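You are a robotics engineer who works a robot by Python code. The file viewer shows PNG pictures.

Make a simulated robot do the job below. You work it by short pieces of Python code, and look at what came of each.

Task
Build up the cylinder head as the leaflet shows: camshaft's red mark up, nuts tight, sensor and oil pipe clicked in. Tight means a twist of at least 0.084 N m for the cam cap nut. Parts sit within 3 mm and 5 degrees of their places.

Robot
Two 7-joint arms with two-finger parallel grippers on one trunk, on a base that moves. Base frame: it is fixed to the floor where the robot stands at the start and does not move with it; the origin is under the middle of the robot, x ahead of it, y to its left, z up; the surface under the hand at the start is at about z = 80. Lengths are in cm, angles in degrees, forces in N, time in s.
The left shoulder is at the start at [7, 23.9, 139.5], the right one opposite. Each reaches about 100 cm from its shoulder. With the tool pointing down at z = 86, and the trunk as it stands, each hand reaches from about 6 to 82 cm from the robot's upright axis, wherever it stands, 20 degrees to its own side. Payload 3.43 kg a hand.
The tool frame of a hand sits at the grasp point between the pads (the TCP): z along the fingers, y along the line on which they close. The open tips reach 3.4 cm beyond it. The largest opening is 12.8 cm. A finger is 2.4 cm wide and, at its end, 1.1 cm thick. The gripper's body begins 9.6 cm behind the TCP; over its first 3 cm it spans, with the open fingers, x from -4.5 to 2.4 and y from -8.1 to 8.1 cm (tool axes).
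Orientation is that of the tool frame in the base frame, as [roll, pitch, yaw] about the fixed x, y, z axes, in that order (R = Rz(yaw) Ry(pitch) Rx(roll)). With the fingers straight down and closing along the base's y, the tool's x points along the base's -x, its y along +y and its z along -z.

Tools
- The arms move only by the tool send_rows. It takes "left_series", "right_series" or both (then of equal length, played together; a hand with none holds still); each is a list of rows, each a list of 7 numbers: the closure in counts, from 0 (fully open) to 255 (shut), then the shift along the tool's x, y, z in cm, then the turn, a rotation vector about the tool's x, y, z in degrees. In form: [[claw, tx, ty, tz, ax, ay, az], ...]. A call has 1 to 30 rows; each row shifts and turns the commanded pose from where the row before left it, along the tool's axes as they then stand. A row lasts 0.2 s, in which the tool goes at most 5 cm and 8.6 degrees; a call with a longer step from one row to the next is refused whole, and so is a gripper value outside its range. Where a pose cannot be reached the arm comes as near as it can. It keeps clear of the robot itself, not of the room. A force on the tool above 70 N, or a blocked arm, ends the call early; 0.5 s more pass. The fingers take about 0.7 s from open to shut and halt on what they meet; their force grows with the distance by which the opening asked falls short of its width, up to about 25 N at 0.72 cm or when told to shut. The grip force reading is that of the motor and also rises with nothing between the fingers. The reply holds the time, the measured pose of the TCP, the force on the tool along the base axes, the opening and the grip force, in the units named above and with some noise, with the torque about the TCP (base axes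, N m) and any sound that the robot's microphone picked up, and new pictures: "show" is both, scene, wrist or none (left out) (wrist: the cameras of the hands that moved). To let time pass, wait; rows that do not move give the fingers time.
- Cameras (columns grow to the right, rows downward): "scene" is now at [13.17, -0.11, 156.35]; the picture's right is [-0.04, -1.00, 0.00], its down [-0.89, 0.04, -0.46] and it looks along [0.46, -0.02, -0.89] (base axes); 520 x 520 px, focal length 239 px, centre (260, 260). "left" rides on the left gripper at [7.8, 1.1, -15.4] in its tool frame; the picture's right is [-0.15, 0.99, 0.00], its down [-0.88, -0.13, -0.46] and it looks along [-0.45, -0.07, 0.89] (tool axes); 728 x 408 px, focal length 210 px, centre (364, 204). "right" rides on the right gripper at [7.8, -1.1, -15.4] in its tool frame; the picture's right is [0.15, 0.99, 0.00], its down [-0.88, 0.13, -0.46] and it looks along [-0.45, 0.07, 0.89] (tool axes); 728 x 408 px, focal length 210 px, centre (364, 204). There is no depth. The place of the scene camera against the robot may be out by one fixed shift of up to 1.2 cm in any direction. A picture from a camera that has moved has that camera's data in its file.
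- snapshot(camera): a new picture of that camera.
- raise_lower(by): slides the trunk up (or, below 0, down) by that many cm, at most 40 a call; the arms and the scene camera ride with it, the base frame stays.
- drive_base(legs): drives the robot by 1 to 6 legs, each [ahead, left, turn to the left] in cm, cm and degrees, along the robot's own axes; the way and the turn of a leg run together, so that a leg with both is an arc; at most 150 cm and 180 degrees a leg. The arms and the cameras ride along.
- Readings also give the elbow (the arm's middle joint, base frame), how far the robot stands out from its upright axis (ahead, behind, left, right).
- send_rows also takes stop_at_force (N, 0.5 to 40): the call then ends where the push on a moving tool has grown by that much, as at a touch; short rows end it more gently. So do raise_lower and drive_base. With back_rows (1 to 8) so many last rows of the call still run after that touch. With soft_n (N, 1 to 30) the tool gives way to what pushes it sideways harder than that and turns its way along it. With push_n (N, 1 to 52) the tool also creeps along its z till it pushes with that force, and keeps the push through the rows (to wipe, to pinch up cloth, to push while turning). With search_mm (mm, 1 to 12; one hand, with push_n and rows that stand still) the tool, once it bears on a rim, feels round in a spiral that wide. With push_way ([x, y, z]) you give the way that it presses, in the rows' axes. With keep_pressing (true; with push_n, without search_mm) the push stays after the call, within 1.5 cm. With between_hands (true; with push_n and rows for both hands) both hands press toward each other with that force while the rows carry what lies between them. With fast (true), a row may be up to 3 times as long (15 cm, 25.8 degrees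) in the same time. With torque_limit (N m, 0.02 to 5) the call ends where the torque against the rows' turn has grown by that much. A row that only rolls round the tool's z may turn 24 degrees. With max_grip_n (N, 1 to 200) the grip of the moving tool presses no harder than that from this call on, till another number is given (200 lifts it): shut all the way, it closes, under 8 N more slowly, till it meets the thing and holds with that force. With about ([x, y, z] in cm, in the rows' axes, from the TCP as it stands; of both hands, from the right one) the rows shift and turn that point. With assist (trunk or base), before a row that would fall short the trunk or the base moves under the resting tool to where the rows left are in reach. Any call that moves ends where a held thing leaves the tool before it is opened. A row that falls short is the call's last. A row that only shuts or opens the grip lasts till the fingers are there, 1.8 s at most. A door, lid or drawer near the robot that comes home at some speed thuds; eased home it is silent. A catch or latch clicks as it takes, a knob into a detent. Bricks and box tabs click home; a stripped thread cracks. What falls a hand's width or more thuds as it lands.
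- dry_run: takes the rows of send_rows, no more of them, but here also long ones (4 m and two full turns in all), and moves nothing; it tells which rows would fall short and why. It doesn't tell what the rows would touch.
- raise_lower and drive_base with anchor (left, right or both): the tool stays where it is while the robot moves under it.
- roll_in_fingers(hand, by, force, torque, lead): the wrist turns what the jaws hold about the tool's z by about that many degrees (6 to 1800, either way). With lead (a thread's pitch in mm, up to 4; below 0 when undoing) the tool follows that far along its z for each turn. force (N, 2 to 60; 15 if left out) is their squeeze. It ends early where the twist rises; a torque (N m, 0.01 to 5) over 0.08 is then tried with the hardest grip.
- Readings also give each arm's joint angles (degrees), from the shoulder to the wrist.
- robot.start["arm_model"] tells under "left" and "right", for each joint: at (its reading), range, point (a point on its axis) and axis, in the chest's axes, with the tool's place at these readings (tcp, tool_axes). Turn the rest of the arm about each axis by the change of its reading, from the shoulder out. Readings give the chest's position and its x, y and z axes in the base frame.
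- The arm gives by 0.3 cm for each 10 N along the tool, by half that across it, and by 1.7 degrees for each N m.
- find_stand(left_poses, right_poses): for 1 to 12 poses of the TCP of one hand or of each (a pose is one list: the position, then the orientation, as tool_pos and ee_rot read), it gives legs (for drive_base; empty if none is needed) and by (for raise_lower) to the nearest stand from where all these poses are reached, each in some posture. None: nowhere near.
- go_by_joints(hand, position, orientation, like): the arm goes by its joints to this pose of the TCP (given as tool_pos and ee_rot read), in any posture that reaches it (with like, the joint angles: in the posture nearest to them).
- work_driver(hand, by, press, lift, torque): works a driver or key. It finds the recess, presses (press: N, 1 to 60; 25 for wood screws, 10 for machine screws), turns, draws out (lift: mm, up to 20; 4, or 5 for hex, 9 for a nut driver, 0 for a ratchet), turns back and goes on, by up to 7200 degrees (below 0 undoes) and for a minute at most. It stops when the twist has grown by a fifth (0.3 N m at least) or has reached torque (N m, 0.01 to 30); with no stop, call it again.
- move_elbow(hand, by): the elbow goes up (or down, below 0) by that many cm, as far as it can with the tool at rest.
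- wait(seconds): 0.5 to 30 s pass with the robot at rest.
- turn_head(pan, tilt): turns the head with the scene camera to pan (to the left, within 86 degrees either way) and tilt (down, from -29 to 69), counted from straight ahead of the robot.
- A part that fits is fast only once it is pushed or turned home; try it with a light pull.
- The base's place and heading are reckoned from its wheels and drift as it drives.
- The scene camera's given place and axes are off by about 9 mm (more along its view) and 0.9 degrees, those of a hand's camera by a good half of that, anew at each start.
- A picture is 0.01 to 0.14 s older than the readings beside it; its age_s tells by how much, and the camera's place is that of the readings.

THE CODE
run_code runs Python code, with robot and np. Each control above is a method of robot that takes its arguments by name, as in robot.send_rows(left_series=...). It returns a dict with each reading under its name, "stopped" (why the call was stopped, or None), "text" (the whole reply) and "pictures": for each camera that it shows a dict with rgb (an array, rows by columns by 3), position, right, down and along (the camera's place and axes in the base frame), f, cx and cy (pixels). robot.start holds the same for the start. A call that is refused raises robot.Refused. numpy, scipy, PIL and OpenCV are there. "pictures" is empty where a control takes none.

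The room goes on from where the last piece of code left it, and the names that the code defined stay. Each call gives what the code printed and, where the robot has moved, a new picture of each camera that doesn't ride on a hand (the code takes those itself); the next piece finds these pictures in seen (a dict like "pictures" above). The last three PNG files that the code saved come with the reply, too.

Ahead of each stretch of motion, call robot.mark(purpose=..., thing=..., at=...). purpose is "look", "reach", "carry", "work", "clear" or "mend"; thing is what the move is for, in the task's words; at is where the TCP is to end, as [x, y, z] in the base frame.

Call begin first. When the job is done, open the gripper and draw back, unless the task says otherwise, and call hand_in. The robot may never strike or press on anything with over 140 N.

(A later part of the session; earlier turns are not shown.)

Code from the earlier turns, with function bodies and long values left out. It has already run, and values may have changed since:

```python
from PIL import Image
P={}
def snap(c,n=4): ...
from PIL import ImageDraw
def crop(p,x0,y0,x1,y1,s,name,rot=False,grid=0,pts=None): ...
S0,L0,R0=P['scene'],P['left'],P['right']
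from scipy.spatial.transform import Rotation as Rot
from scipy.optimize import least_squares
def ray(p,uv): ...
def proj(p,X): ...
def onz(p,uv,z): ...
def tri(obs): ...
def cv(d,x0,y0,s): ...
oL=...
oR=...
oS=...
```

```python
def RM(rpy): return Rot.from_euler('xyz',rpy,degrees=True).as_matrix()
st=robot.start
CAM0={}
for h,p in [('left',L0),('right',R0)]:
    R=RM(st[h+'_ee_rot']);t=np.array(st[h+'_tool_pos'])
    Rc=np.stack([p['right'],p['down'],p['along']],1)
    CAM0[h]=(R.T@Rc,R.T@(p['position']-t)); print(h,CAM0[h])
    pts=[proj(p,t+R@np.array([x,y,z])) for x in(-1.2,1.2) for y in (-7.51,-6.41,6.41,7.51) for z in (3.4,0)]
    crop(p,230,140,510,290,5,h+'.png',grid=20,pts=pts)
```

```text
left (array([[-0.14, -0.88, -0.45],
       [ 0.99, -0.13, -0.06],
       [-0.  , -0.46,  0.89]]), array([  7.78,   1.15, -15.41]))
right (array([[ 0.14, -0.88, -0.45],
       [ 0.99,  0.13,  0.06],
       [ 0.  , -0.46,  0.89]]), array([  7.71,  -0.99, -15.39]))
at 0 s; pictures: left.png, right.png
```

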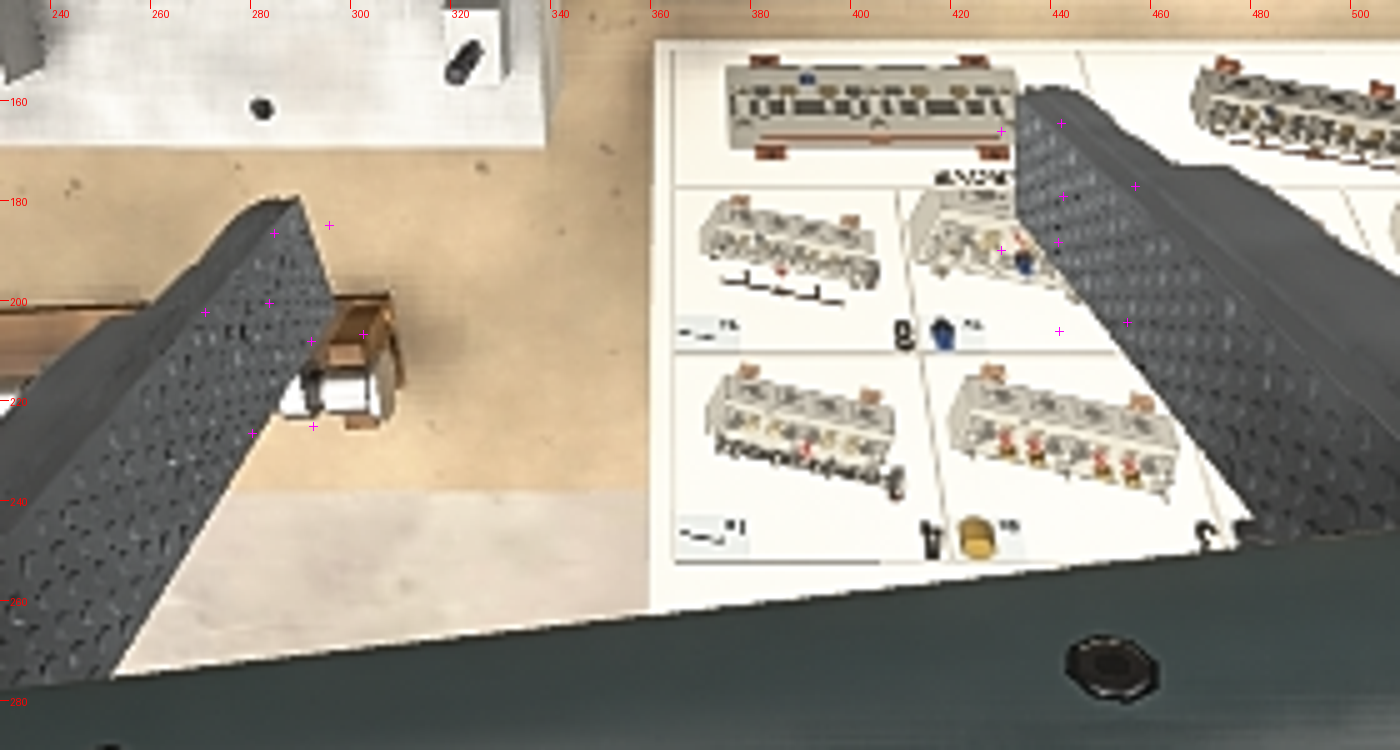

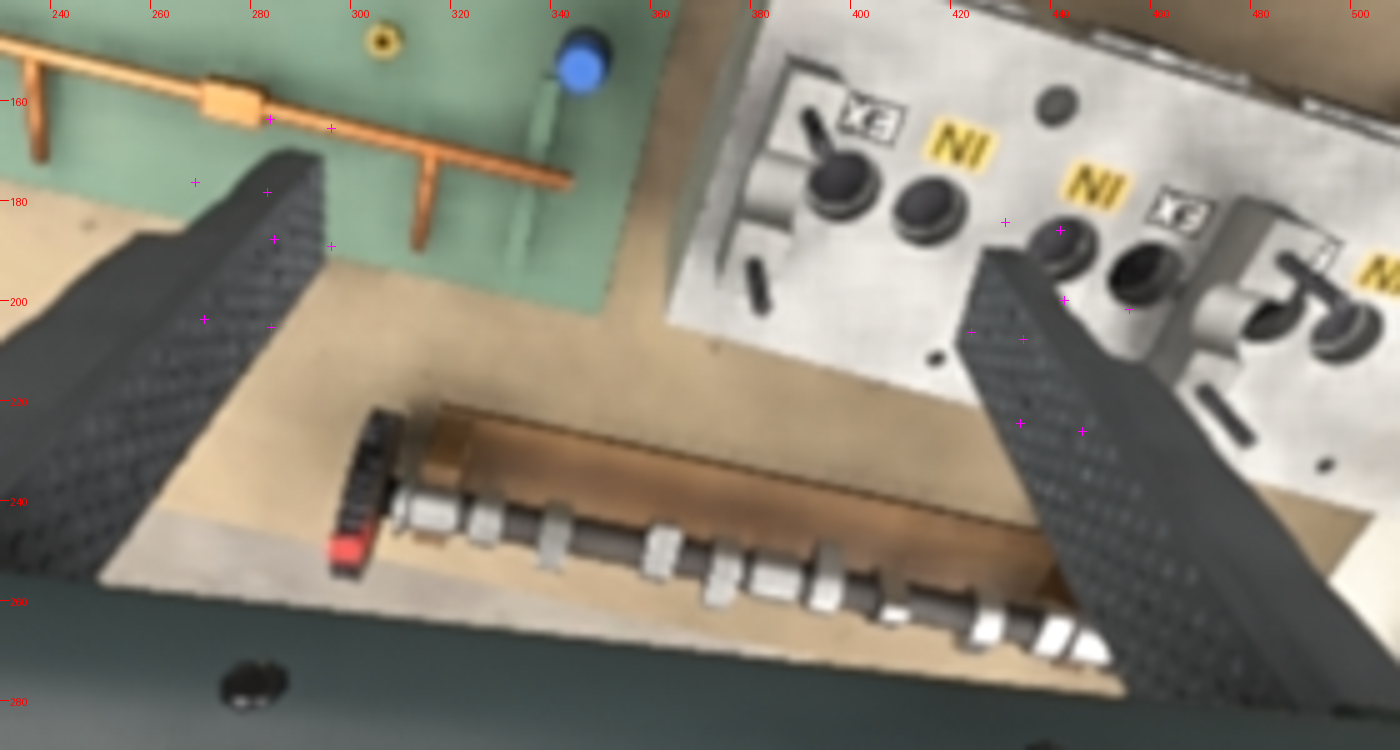

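```python
import time
for i in range(3):
    p=robot.snapshot(camera='left')['pictures']['left']; print([list(map(float,p[k])) for k in ['position','right','along']])
crop(S0,0,85,160,320,5,'a.png',grid=20)
crop(R0,540,130,728,400,5,'b.png',grid=20)
crop(L0,0,0,200,200,6,'c.png',grid=20)
```

```text
[[47.51, 44.51, 134.15], [0.1448, 0.9895, -0.0004], [0.4504, -0.0662, -0.8904]]
[[47.51, 44.51, 134.15], [0.1448, 0.9895, -0.0004], [0.4504, -0.0662, -0.8904]]
[[47.51, 44.51, 134.15], [0.1448, 0.9895, -0.0004], [0.4504, -0.0662, -0.8904]]
at 0 s; pictures: a.png, b.png, c.png
```

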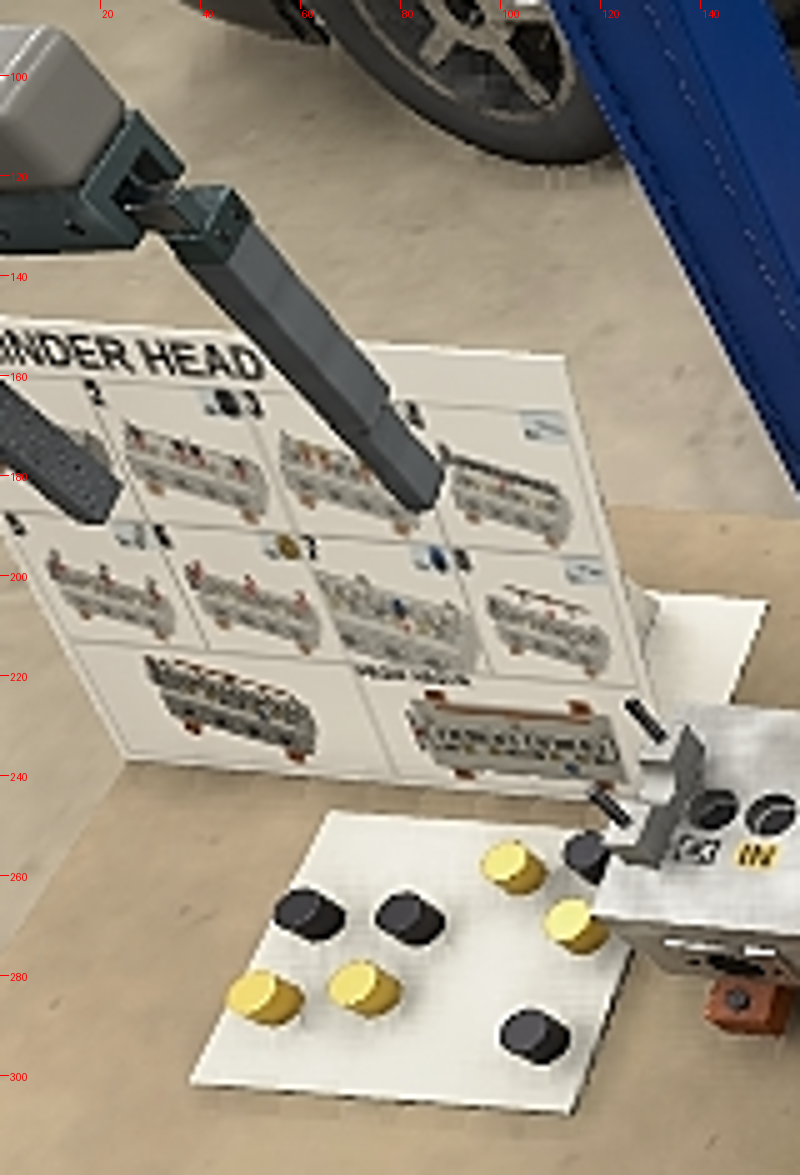

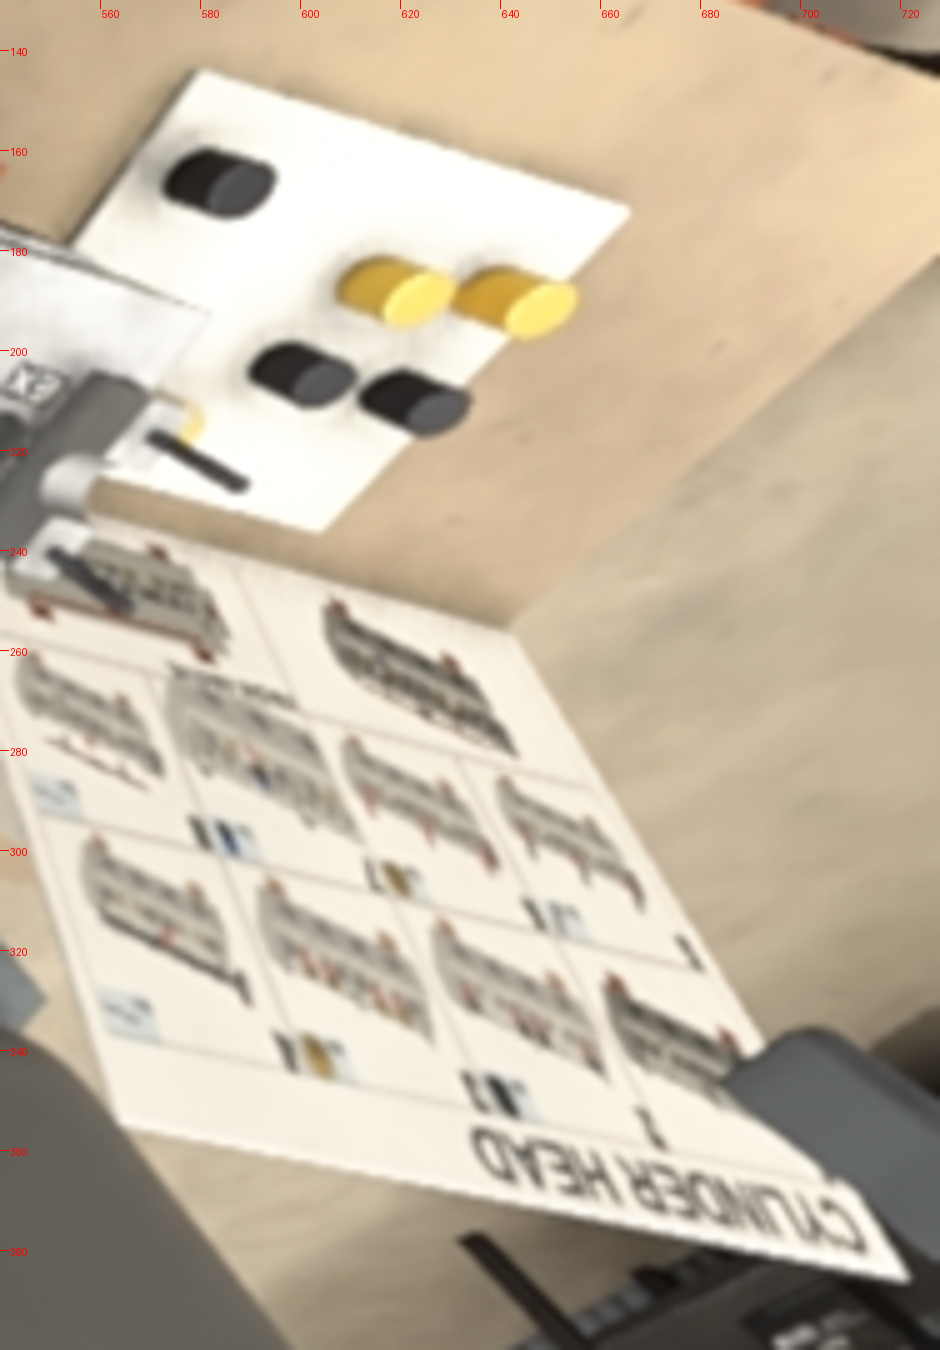

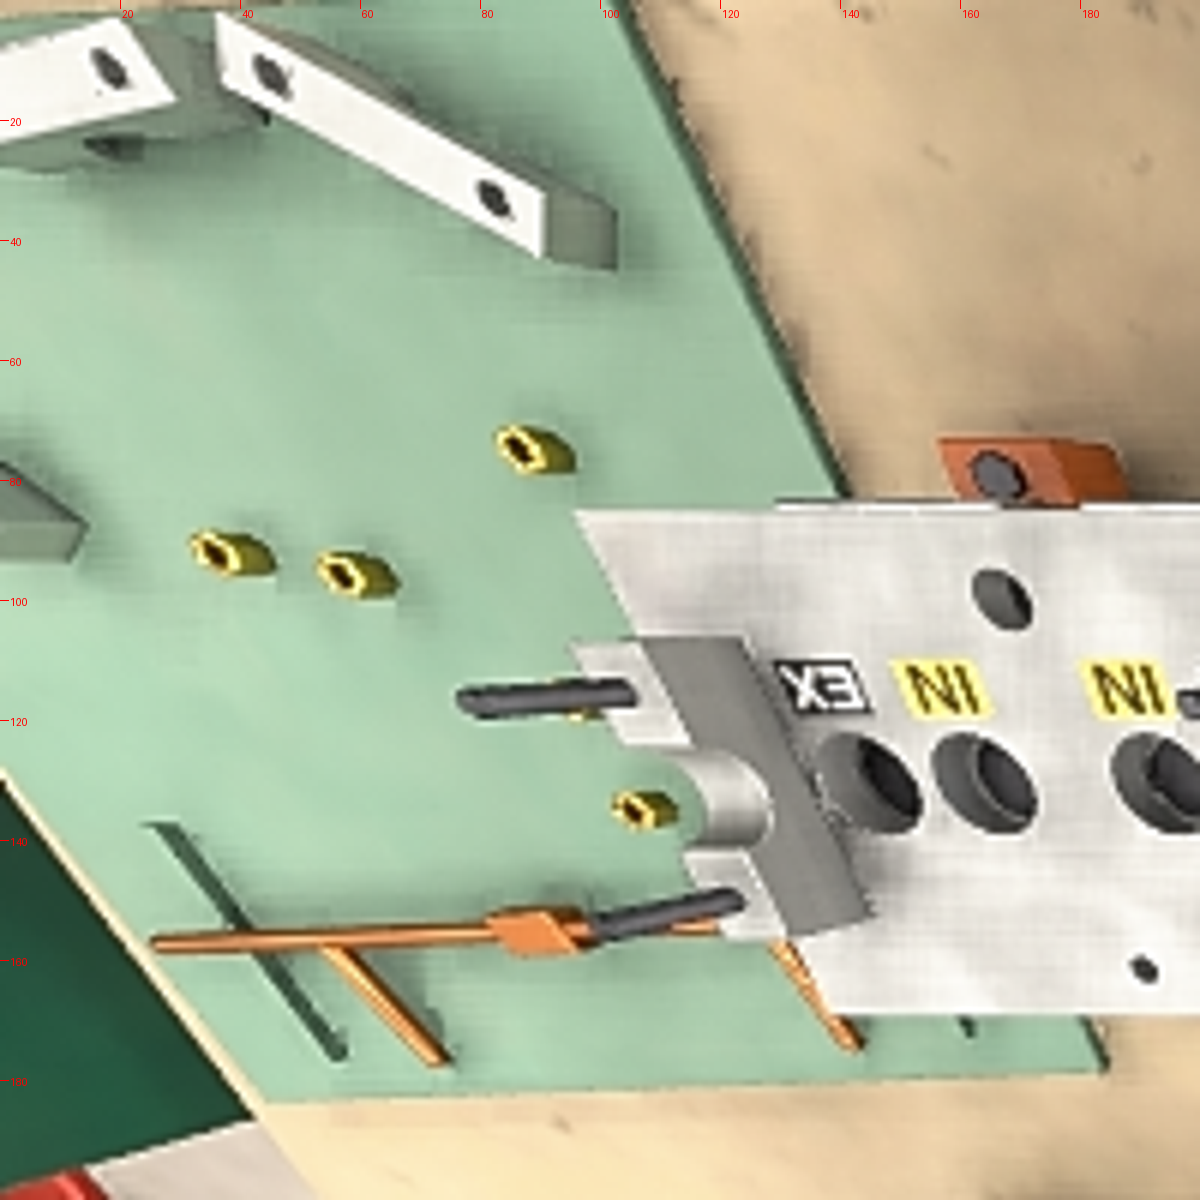

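```python
oL.update(cv(dict(K1=(231,323),K2=(257,864),K3=(650,640),K4=(912,626),Y1=(233,663),Y2=(438,813),Y3=(708,419),Y4=(960,360),wNR=(104,138),wNL=(1105,112),wFL=(949,942)),345,20,8))
oL.update(lBL=(529.5,148.5))
oL.update(cv(dict(N1=(632,810),N3=(518,448),N4=(342,574),N5=(215,552),C1a=(493,197),C1b=(270,73),C2a=(109,68),gFL=(1105,1068),gFR=(258,1103),pR=(152,943),pRl=(443,1063),pLl=(856,1046)),0,0,6))
oS.update(cv(dict(K1=(526,1030),K2=(587,851),K3=(399,912),K4=(298,908),Y1=(569,920),Y2=(505,861),Y3=(354,982),Y4=(253,991),wNR=(571,1112),wNL=(190,1081),wFL=(329,811),lBL=(124,759),lTR=(564,356)),0,85,5))
oS.update(cv(dict(N1=(422,313),N2=(424,406),N3=(343,591),N4=(569,518),N5=(676,544),N6=(1028,855),C1a=(215,747),C1b=(348,846),C2a=(484,863),C2b=(645,856),C3a=(869,587),C3b=(979,717),gNL=(85,905),gFL=(128,73),gFR=(982,117),pL=(191,206),pR=(957,247),pLl=(347,105),pRl=(768,128),SE=(207,305)),255,230,8))
oR.update(cv(dict(K1=(242,190),K3=(323,383),K4=(438,411),Y3=(418,300),Y4=(542,310),wNR=(200,68),wNL=(632,210),wFL=(321,531),lBL=(513,633),lTR=(122,1125)),540,130,5))
oR.update(cv(dict(N1=(683,741),N2=(693,649),N3=(804,472),N4=(575,505),N5=(475,456),N6=(146,12),C1a=(957,318),C1b=(847,175),C2a=(715,120),C2b=(547,92),C3a=(281,355),C3b=(180,178),gNL=(1109,194),gFL=(903,1014),gFR=(138,840),pR=(168,712),pL=(872,882),pRl=(340,862),pLl=(718,950),SE=(881,770)),170,0,5))
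VIEWS=[(L0,oL,0.5),(R0,oR,0.5),(S0,oS,0.4)]
def Rcam(p):
    R=np.stack([p['right'],p['down'],p['along']],1); U,_,V=np.linalg.svd(R); return U@V
MOUNT={}
for h,s in [('left',1),('right',-1)]:
    MOUNT[h]=(Rot.from_matrix(CAM0[h][0]).as_matrix(),np.array([7.8,1.1*s,-15.4]))
DEL={c:np.zeros(8) for c in ['left','right','scene']}
def corr(p,d=None):
    if d is None: d=DEL[p['cam']]
    R=Rcam(p); R2=R@Rot.from_rotvec(np.radians(d[3:6])).as_matrix()
    q=dict(p); q['position']=p['position']+R@d[:3]; q['right'],q['down'],q['along']=R2.T; q['f']=p['f']*(1+d[6]/100); q['k1']=d[7]/100
    return q
def proj(p,X):
    d=np.asarray(X,float)-p['position']; z=d@p['along']
    x=(d@p['right'])/z; y=(d@p['down'])/z; g=1+p.get('k1',0)*(x*x+y*y)
    return np.stack([p['cx']+p['f']*x*g,p['cy']+p['f']*y*g],-1)
def ray(p,uv):
    xd=(uv[0]-p['cx'])/p['f'];yd=(uv[1]-p['cy'])/p['f'];x,y=xd,yd
    for i in range(8):
        g=1+p.get('k1',0)*(x*x+y*y);x=xd/g;y=yd/g
    d=p['along']+p['right']*x+p['down']*y
    return p['position'],d/np.linalg.norm(d)
def toolcam(h,d=None):
    R,t=MOUNT[h]; return corr(dict(position=t,right=R[:,0],down=R[:,1],along=R[:,2],f=209.7,cx=364.,cy=204.,cam=h),d)
TIPS={'left':[((1.2,-6.41,3.4),(230+299/5,140+197/5)),((-1.2,-6.41,3.4),(230+333/5,140+304/5)),((1.2,6.41,3.4),(230+1016/5,140+88/5)),((-1.2,6.41,3.4),(230+1016/5,140+218/5))],
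'right':[((1.2,-6.41,3.4),(230+323/5,140+155/5)),((-1.2,-6.41,3.4),(230+326/5,140+262/5)),((1.2,6.41,3.4),(230+983/5,140+248/5)),((-1.2,6.41,3.4),(230+958/5,140+345/5))]}
PLANES=[['B%d'%i for i in range(1,9)]+['SH','PL','PR','cNL','cNR','cFR'],['sFL','sFM','sFR','sNL','sNR','sNM'],['wNR','wNL','wFL'],['gNL','gFL','gFR'],['K1','K2','K3','K4'],['Y1','Y2','Y3','Y4'],['N%d'%i for i in range(1,7)],['C1a','C1b','C2a','C2b','C3a','C3b']]
PT={}; KNOWN={}
def BA(fs=1e-3,ks=1e-3,tipsig=1.5,verbose=True):
    cnt={}
    for p,o,s in VIEWS:
        for k in o: cnt[k]=cnt.get(k,0)+1
    names=[k for k in sorted(cnt) if cnt[k]>1 or (k in PT and any(k in g for g in PLANES))]
    idx={k:i for i,k in enumerate(names)}
    X0=[PT[k] if k in PT else tri([(corr(p),o[k]) for p,o,s in VIEWS if k in o])[0] for k in names]
    cams=['left','right','scene']
    VV=[(p,[idx[k] for k in o if k in idx],np.array([o[k] for k in o if k in idx]),s) for p,o,s in VIEWS]
    def f(x):
        D=dict(zip(cams,x[:24].reshape(3,8)));X=x[24:].reshape(-1,3);r=[]
        for p,ii,uv,s in VV: r.append(((proj(corr(p,D[p['cam']]),X[ii])-uv)/s).ravel())
        for h in TIPS:
            r.append(((proj(toolcam(h,D[h]),[a for a,b in TIPS[h]])-np.array([b for a,b in TIPS[h]]))/tipsig).ravel())
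            r.append(D[h]/np.array([.4,.4,.7,.5,.5,.5,fs,ks]))
        r.append(D['scene']/np.array([.8,.8,1.2,.7,.7,.7,fs,ks]))
        for g in PLANES:
            z=X[[idx[k] for k in g if k in idx],2]
            if len(z)>1:r.append((z-z.mean())/0.03)
        for k,(v,s) in KNOWN.items():
            if k in idx: r.append((X[idx[k]]-v)/s)
        return np.concatenate(r)
    x0=np.concatenate([np.concatenate([DEL[c] for c in cams]),np.ravel(X0)])
    res=least_squares(f,x0,loss='soft_l1',f_scale=2,x_scale='jac')
    for c,d in zip(cams,res.x[:24].reshape(3,8)): DEL[c]=d
    for k,X in zip(names,res.x[24:].reshape(-1,3)): PT[k]=X
    if verbose:
        print('cost',res.cost,len(res.fun))
        for c in cams: print(c,DEL[c])
        for p,o,s in VIEWS:
            e={k:proj(corr(p),PT[k])-o[k] for k in o if k in idx}
            print(p['cam'],'rms %.2f'%np.sqrt(np.mean(np.square(list(e.values())))),{k:v.round(1).tolist() for k,v in e.items() if np.abs(v).max()>1})
        for h in TIPS: print('tips',h,(proj(toolcam(h),[a for a,b in TIPS[h]])-np.array([b for a,b in TIPS[h]])).ravel())
    return res
BA(); 
for k in PT: print(k,PT[k])
BA(fs=2,ks=3);
for k in ['B1','B8','K1','K4','N1','N6','wNR','gNL']: print(k,PT[k])
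```

```text
cost 20.701359652382678 375
left [ 0.1   0.45  1.25 -0.17  0.3   0.12  0.   -0.  ]
right [ 0.31 -0.19 -0.44  0.18  0.07  0.06 -0.   -0.  ]
scene [ 0.01 -0.44  3.22 -0.54 -0.49  0.21  0.   -0.  ]
left rms 0.15 {}
right rms 0.13 {}
scene rms 0.13 {}
tips left [-0.27 -0.85  0.63  1.26 -0.12  0.38 -0.27 -0.  ]
tips right [ 0.83 -0.69  0.28  0.89  0.42 -1.1  -1.05  0.71]
B1 [52.85 33.96 91.62]
B2 [52.3  30.38 91.62]
B3 [51.46 24.82 91.62]
B4 [50.94 21.26 91.62]
B5 [50.18 15.7  91.61]
B6 [49.6  12.14 91.62]
B7 [48.79  6.6  91.61]
B8 [48.26  3.06 91.61]
C1a [30.2  -6.78 82.56]
C1b [ 26.52 -11.26  82.56]
C2a [ 25.69 -16.01  82.56]
C2b [ 25.72 -21.81  82.56]
C3a [ 35.1  -32.14  82.56]
C3b [ 30.06 -34.94  82.56]
K1 [42.58 47.6  83.01]
K2 [55.32 46.72 83.01]
K3 [51.22 57.91 83.01]
K4 [51.87 64.8  83.01]
N1 [ 47.83 -16.94  81.38]
N2 [ 43.75 -16.54  81.38]
N3 [ 36.18 -12.31  81.39]
N4 [ 38.77 -21.55  81.38]
N5 [ 37.52 -25.52  81.38]
N6 [ 25.31 -35.96  81.38]
PL [57.82 26.74 91.62]
PR [55.08  8.49 91.62]
SE [46.94 -7.68 85.06]
SH [44.06 10.12 91.61]
Y1 [50.13 46.67 83.09]
Y2 [54.72 51.93 83.09]
Y3 [46.36 59.35 83.09]
Y4 [45.99 65.62 83.1 ]
bL [44.01 34.59 82.99]
bR [39.62  4.93 82.9 ]
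cFR [54.94 -2.83 91.61]
cNL [46.2  39.82 91.61]
cNR [40.19 -0.77 91.6 ]
gFL [60.8  -5.43 80.29]
gFR [ 56.74 -43.31  80.3 ]
gNL [25.22 -1.72 80.3 ]
lBL [66.08 84.11 80.35]
lTR [ 74.58  39.81 106.47]
pL [53.21 -7.72 81.65]
pLl [ 58.26 -15.09  80.77]
pR [ 49.77 -39.7   81.64]
pRl [ 56.33 -33.52  80.61]
sFL [56.14 36.31 98.1 ]
sFM [53.44 18.03 98.11]
sFR [50.73 -0.24 98.12]
sNL [50.43 37.14 98.12]
sNR [45.02  0.59 98.12]
wFL [60.89 67.5  80.49]
wNL [41.09 69.93 80.49]
wNR [37.97 45.06 80.49]
cost 18.945539237422935 375
left [ 0.1   0.43  1.06 -0.26  0.29  0.12  0.94 -0.02]
right [ 0.32 -0.24 -0.53  0.06  0.03  0.05  0.66 -0.1 ]
scene [-0.02 -0.29  2.02 -0.38 -0.45  0.21  1.97 -0.29]
left rms 0.15 {}
right rms 0.13 {}
scene rms 0.13 {}
tips left [-0.2  -0.86  0.67  1.21 -0.17  0.4  -0.28 -0.03]
tips right [ 0.67 -0.75  0.13  0.85  0.6  -1.12 -0.89  0.73]
B1 [52.97 33.94 91.48]
B8 [48.37  3.05 91.48]
K1 [42.73 47.57 82.86]
K4 [52.03 64.76 82.85]
N1 [ 48.   -16.93  81.21]
N6 [ 25.4  -36.    81.21]
wNR [38.12 45.02 80.33]
gNL [25.35 -1.72 80.08]
at 0 s; pictures: none, as the robot has not moved
```

```python
BA(fs=1,ks=1e-3,verbose=False)
from scipy.spatial.transform import Slerp
def RY(yaw): return RM([180,0,yaw])
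STATE={h:dict(pos=np.array(st[h+'_tool_pos']),R=RM(st[h+'_ee_rot']),claw=0) for h in ['left','right']}
LAST=st
def toolpose(p):
    Rm,tm=MOUNT[p['cam']]; R=Rcam(p)@Rm.T; return p['position']-R@tm,R
def cur(h):
    p=dict(robot.snapshot(camera=h)['pictures'][h]); p['cam']=h
    return toolpose(p)
def cnt(w): return float(np.clip(255*(1-w/12.8),0,255))
def path(p0,R0,c0,wps,vmax=4.5,wmax=8.0,rad=4.0,n=None,ease=True):
    # wps: list of (pos,R,claw); returns poses at each row, corners rounded
    Ps=[np.array(p0,float)]+[np.array(w[0],float) for w in wps]
    Rs=[R0]; Cs=[c0]
    for w in wps:
        Rs.append(Rs[-1] if w[1] is None else w[1]); Cs.append(Cs[-1] if w[2] is None else w[2])
    L=[max(np.linalg.norm(Ps[i+1]-Ps[i])/vmax,np.degrees(Rot.from_matrix(Rs[i].T@Rs[i+1]).magnitude())/wmax,1e-3) for i in range(len(wps))]
    S=np.r_[0,np.cumsum(L)]; sl=Slerp(S,Rot.from_matrix(np.array(Rs))); Pa=np.array(Ps)
    lin=lambda s:np.array([np.interp(s,S,Pa[:,k]) for k in range(3)])
    def pos(s):
        for i in range(1,len(Ps)-1):
            da=np.linalg.norm(Ps[i]-Ps[i-1]);db=np.linalg.norm(Ps[i+1]-Ps[i])
            if da<1e-6 or db<1e-6: continue
            a=L[i-1]*min(.5,rad/da);b=L[i]*min(.5,rad/db)
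            if S[i]-a<s<S[i]+b:
                t=0.5*(s-S[i]+a)/a if s<S[i] else .5+.5*(s-S[i])/b
                return (1-t)**2*lin(S[i]-a)+2*t*(1-t)*Ps[i]+t*t*lin(S[i]+b)
        return lin(s)
    N=n or (int(np.ceil(S[-1]+(1.0 if ease else 0)-1e-6)))
    N=max(N,1)
    w=np.ones(N)
    if ease and N>=3: w[0]=w[-1]=.5
    ss=np.minimum(np.cumsum(w)/w.sum()*S[-1],S[-1])
    return [(pos(s),sl(s).as_matrix(),float(np.interp(s,S,Cs))) for s in ss]
def torows(p0,R0,poses):
    rows=[];p,R=p0,R0
    for q,Q,c in poses:
        rows.append([round(c)]+[float(x) for x in R.T@(q-p)]+[float(x) for x in np.degrees(Rot.from_matrix(R.T@Q).as_rotvec())]); p,R=q,Q
    return rows
def plan(h,wps,**k):
    p0,R0=cur(h); return torows(p0,R0,path(p0,R0,STATE[h]['claw'],wps,**k))
def rep(r,hs):
    global LAST; LAST=r
    for h in hs:
        p,R=cur(h)
        print(h,'t',r['t'],'pos',p,'rpy',Rot.from_matrix(R).as_euler('xyz',degrees=True),'F',r[h+'_ft_force'],'T',r[h+'_wrist_torque'],'w',r[h+'_grip_width'],'gf',r[h+'_finger_force'],'J',r[h+'_joint angles'])
    extra=[l for l in r['text'].split('\n') if not any(l.startswith(x) for x in ['t:','left_','right_','trunk','robot x','stands','chest','head pan','at '])]
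    if r['stopped'] or extra: print('  stopped:',r['stopped'],extra)
def send(left=None,right=None,**k):
    a={}
    if left is not None:a['left_series']=left
    if right is not None:a['right_series']=right
    r=robot.send_rows(**a,**k)
    if left is not None: STATE['left']['claw']=left[-1][0]
    if right is not None: STATE['right']['claw']=right[-1][0]
    rep(r,[h for h,x in [('left',left),('right',right)] if x is not None]); return r
def dry(h,wps,**k):
    p0,R0=cur(h); rows=torows(p0,R0,[(np.array(w[0],float),w[1],0) for w in wps])
    r=robot.dry_run(**{h+'_series':rows}); print(r['text']); return r
HY=-8.45
YL=-90+HY; YR=90+HY
print(cur('left'),cur('right'))
dry('left',[((42.6,47.6,97),RY(YL)),((42.6,47.6,85),RY(YL)),((51.9,64.8,85),RY(YL)),((51.9,64.8,106),RY(YL)),((52.9,34,106),RY(YL)),((52.9,34,96),RY(YL)),((50,16,106),RY(YL)),((48.3,3,96),RY(YL))])
dry('right',[((30,-20,106),RY(140.6)),((28.4,-9,85),RY(140.6)),((30,-9,106),RY(140.6)),((48,0,106),RY(YR)),((50.6,18.5,104),RY(YR)),((53.3,36.7,104),RY(YR)),((56.1,36.3,100),RY(YR))])
```

```text
(array([ 55.28,  43.38, 118.74]), array([[-1., -0., -0.],
       [-0.,  1., -0.],
       [ 0., -0., -1.]])) (array([ 44.02,  -4.6 , 114.02]), array([[-1.,  0., -0.],
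       [-0.,  1.,  0.],
       [ 0.,  0., -1.]]))
left hand would fall short: row 8 (row 8: the arm would meet the other arm; short by 4.0 cm and 0.0 degrees; the last pose is in reach with the trunk moved by -35.0 cm; with assist the robot looks for a place from which the rows are in reach)
right hand would fall short: row 1, 2, 3, 6, 7 (row 1: joint 4 at its end (1 is at the shoulder); short by 9.3 cm and 17.0 degrees; no clear posture reaches the last pose from here; it does with the base 7.1 cm ahead and 7.1 to the left; it does with the tool turned by [30.0, -4.0, 0.0] degrees about the base axes; with assist the robot looks for a place from which the rows are in reach)
at 0 s; pictures: scene
```

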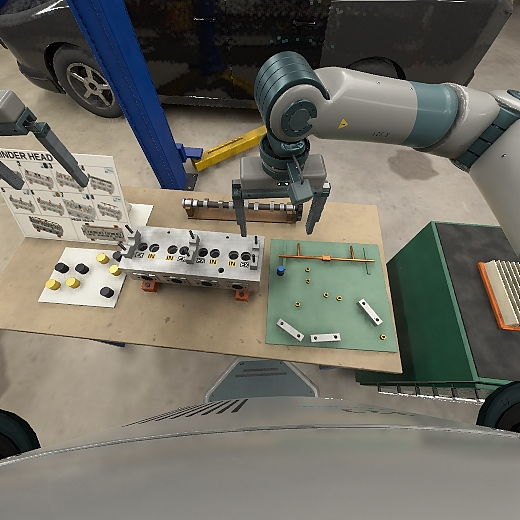

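```python
def both(wl,wr,**k):
    nl=len(plan('left',wl,**k));nr=len(plan('right',wr,**k));n=max(nl,nr)
    return plan('left',wl,n=n,**k),plan('right',wr,n=n,**k)
rl,rr=both([((42.6,47.6,95),RY(YL),cnt(4.6))],[((37,-36,102),RY(119),cnt(10))])
print(len(rl)); print(robot.dry_run(left_series=rl,right_series=rr)['text'])
dry('right',[((37,-36,102),RY(119)),((32.6,-33.5,84.5),RY(119)),((34,-31,92),RY(119)),((45,-8,106),RY(YR)),((47.9,0.2,106),RY(YR)),((47.9,0.2,99),RY(YR)),((47.9,0.2,106),RY(YR)),((33,-17,95),RY(150)),((25.7,-18.9,88),RY(180)),((25.7,-18.9,84.5),RY(180))])
```

```text
12
every row is in reach
every row is in reach
at 0 s; pictures: scene
```

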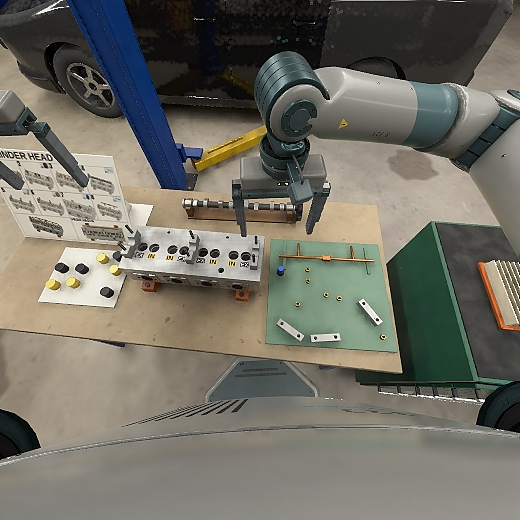

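```python
robot.mark(purpose='reach',thing='black (EX) tappet',at=[42.6,47.6,95])
r=send(rl,rr)
L1=snap('left');R1=snap('right');S1=snap('scene')
crop(L1,0,0,728,408,2,'a.png',grid=50);crop(R1,0,0,728,408,2,'b.png',grid=50)
```

```text
left t 4.3 pos [42.64 47.38 95.1 ] rpy [-179.93   -0.14  -98.54] F [0.4, 1.5, 0.0] T [0.01, 0.02, 0.0] w 4.61 gf 0.1 J [46.1, 77.4, -74.4, 115.0, -110.7, 69.3, -58.4]
right t 4.3 pos [ 36.95 -36.19 102.15] rpy [179.89   0.1  119.15] F [-0.5, 0.2, 0.0] T [0.01, 0.0, -0.01] w 10.06 gf 0.1 J [60.7, 75.1, -85.3, 137.5, -113.0, 79.9, -54.8]
  stopped: None ["left joints allow a turn about the tool's z of: [110.0, -230.0]", "right joints allow a turn about the tool's z of: [230.0, -120.0]"]
at 4 s; pictures: scene, a.png, b.png
```

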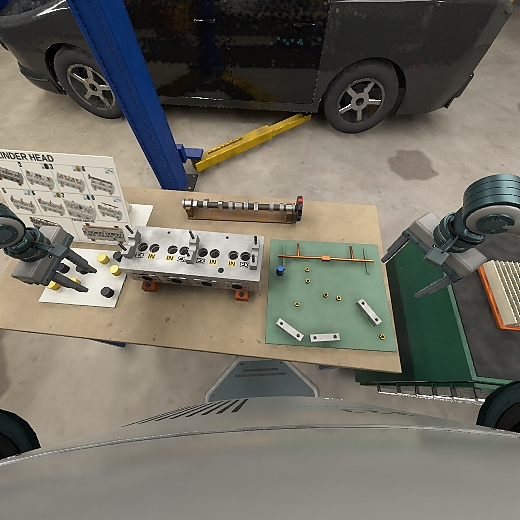

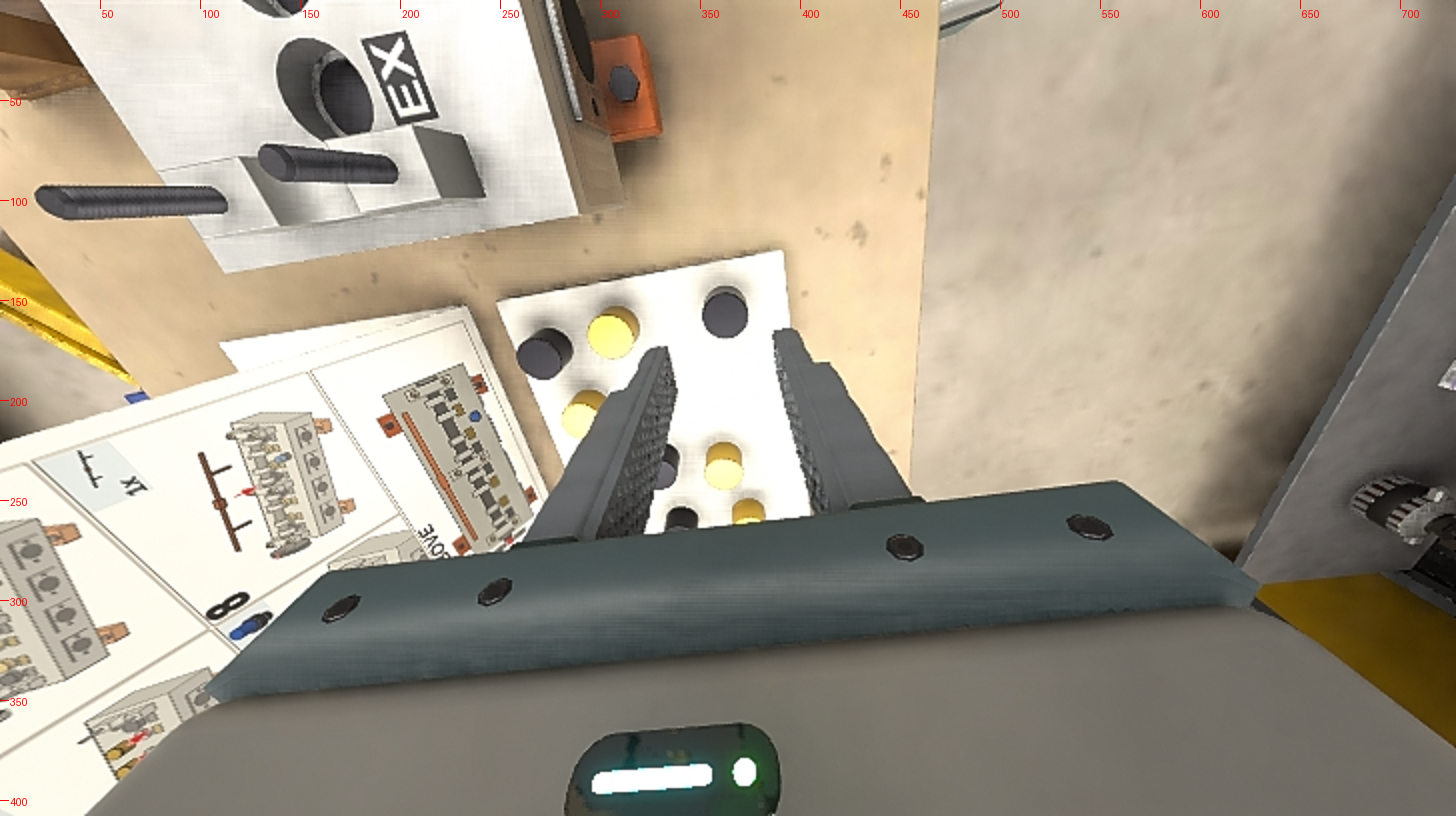

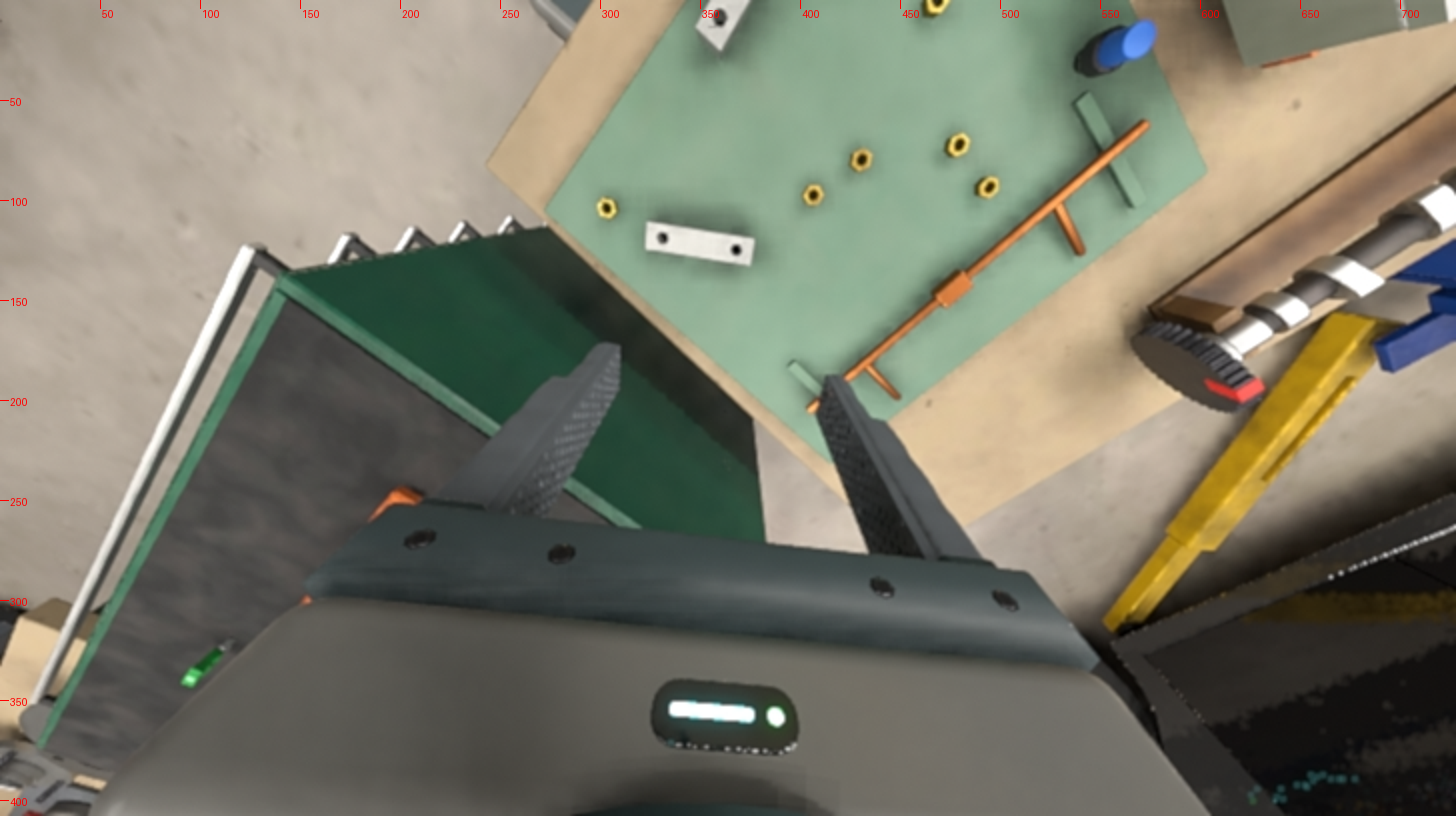

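```python
print(r['text'])
def over(p,x0,y0,x1,y1,s,name,grid=20): crop(p,x0,y0,x1,y1,s,name,grid=grid,pts=[proj(corr(p),X) for X in PT.values() if (X-p['position'])@p['along']>2])
over(L1,230,110,430,280,7,'a.png');over(L1,0,0,340,160,4.5,'b.png');over(R1,260,0,620,220,4.2,'c.png')
```

```text
t: 4.3
left_tool_pos: [42.58, 47.33, 95.07]
left_ee_rot: [-180.0, 0.0, -98.5]
left_ft_force: [0.4, 1.5, 0.0]
left_wrist_torque: [0.01, 0.02, 0.0]
left_grip_width: 4.61
left_finger_force: 0.1
left_joint angles: [46.1, 77.4, -74.4, 115.0, -110.7, 69.3, -58.4]
left_elbow: [16.68, 64.88, 131.69]
right_tool_pos: [36.93, -36.27, 102.01]
right_ee_rot: [180.0, 0.2, 119.0]
right_ft_force: [-0.5, 0.2, 0.0]
right_wrist_torque: [0.01, 0.0, -0.01]
right_grip_width: 10.06
right_finger_force: 0.1
right_joint angles: [60.7, 75.1, -85.3, 137.5, -113.0, 79.9, -54.8]
right_elbow: [19.4, -64.43, 132.91]
left joints allow a turn about the tool's z of: [110.0, -230.0]
right joints allow a turn about the tool's z of: [230.0, -120.0]
trunk travel left (down, up): [-87.5, 6.5]
robot x, y, heading: [0.18, 0.28, -0.0]
stands out: [49.4, 29.9, 72.7, 71.6]
chest position: [0.4, 0.06, 139.78]
chest axes: [[1.0, 0.0, -0.0025], [0.0, 1.0, -0.0002], [0.0025, 0.0002, 1.0]]
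head pan, tilt: [-2.5, 62.2]
at 4 s; pictures: a.png, b.png, c.png
```

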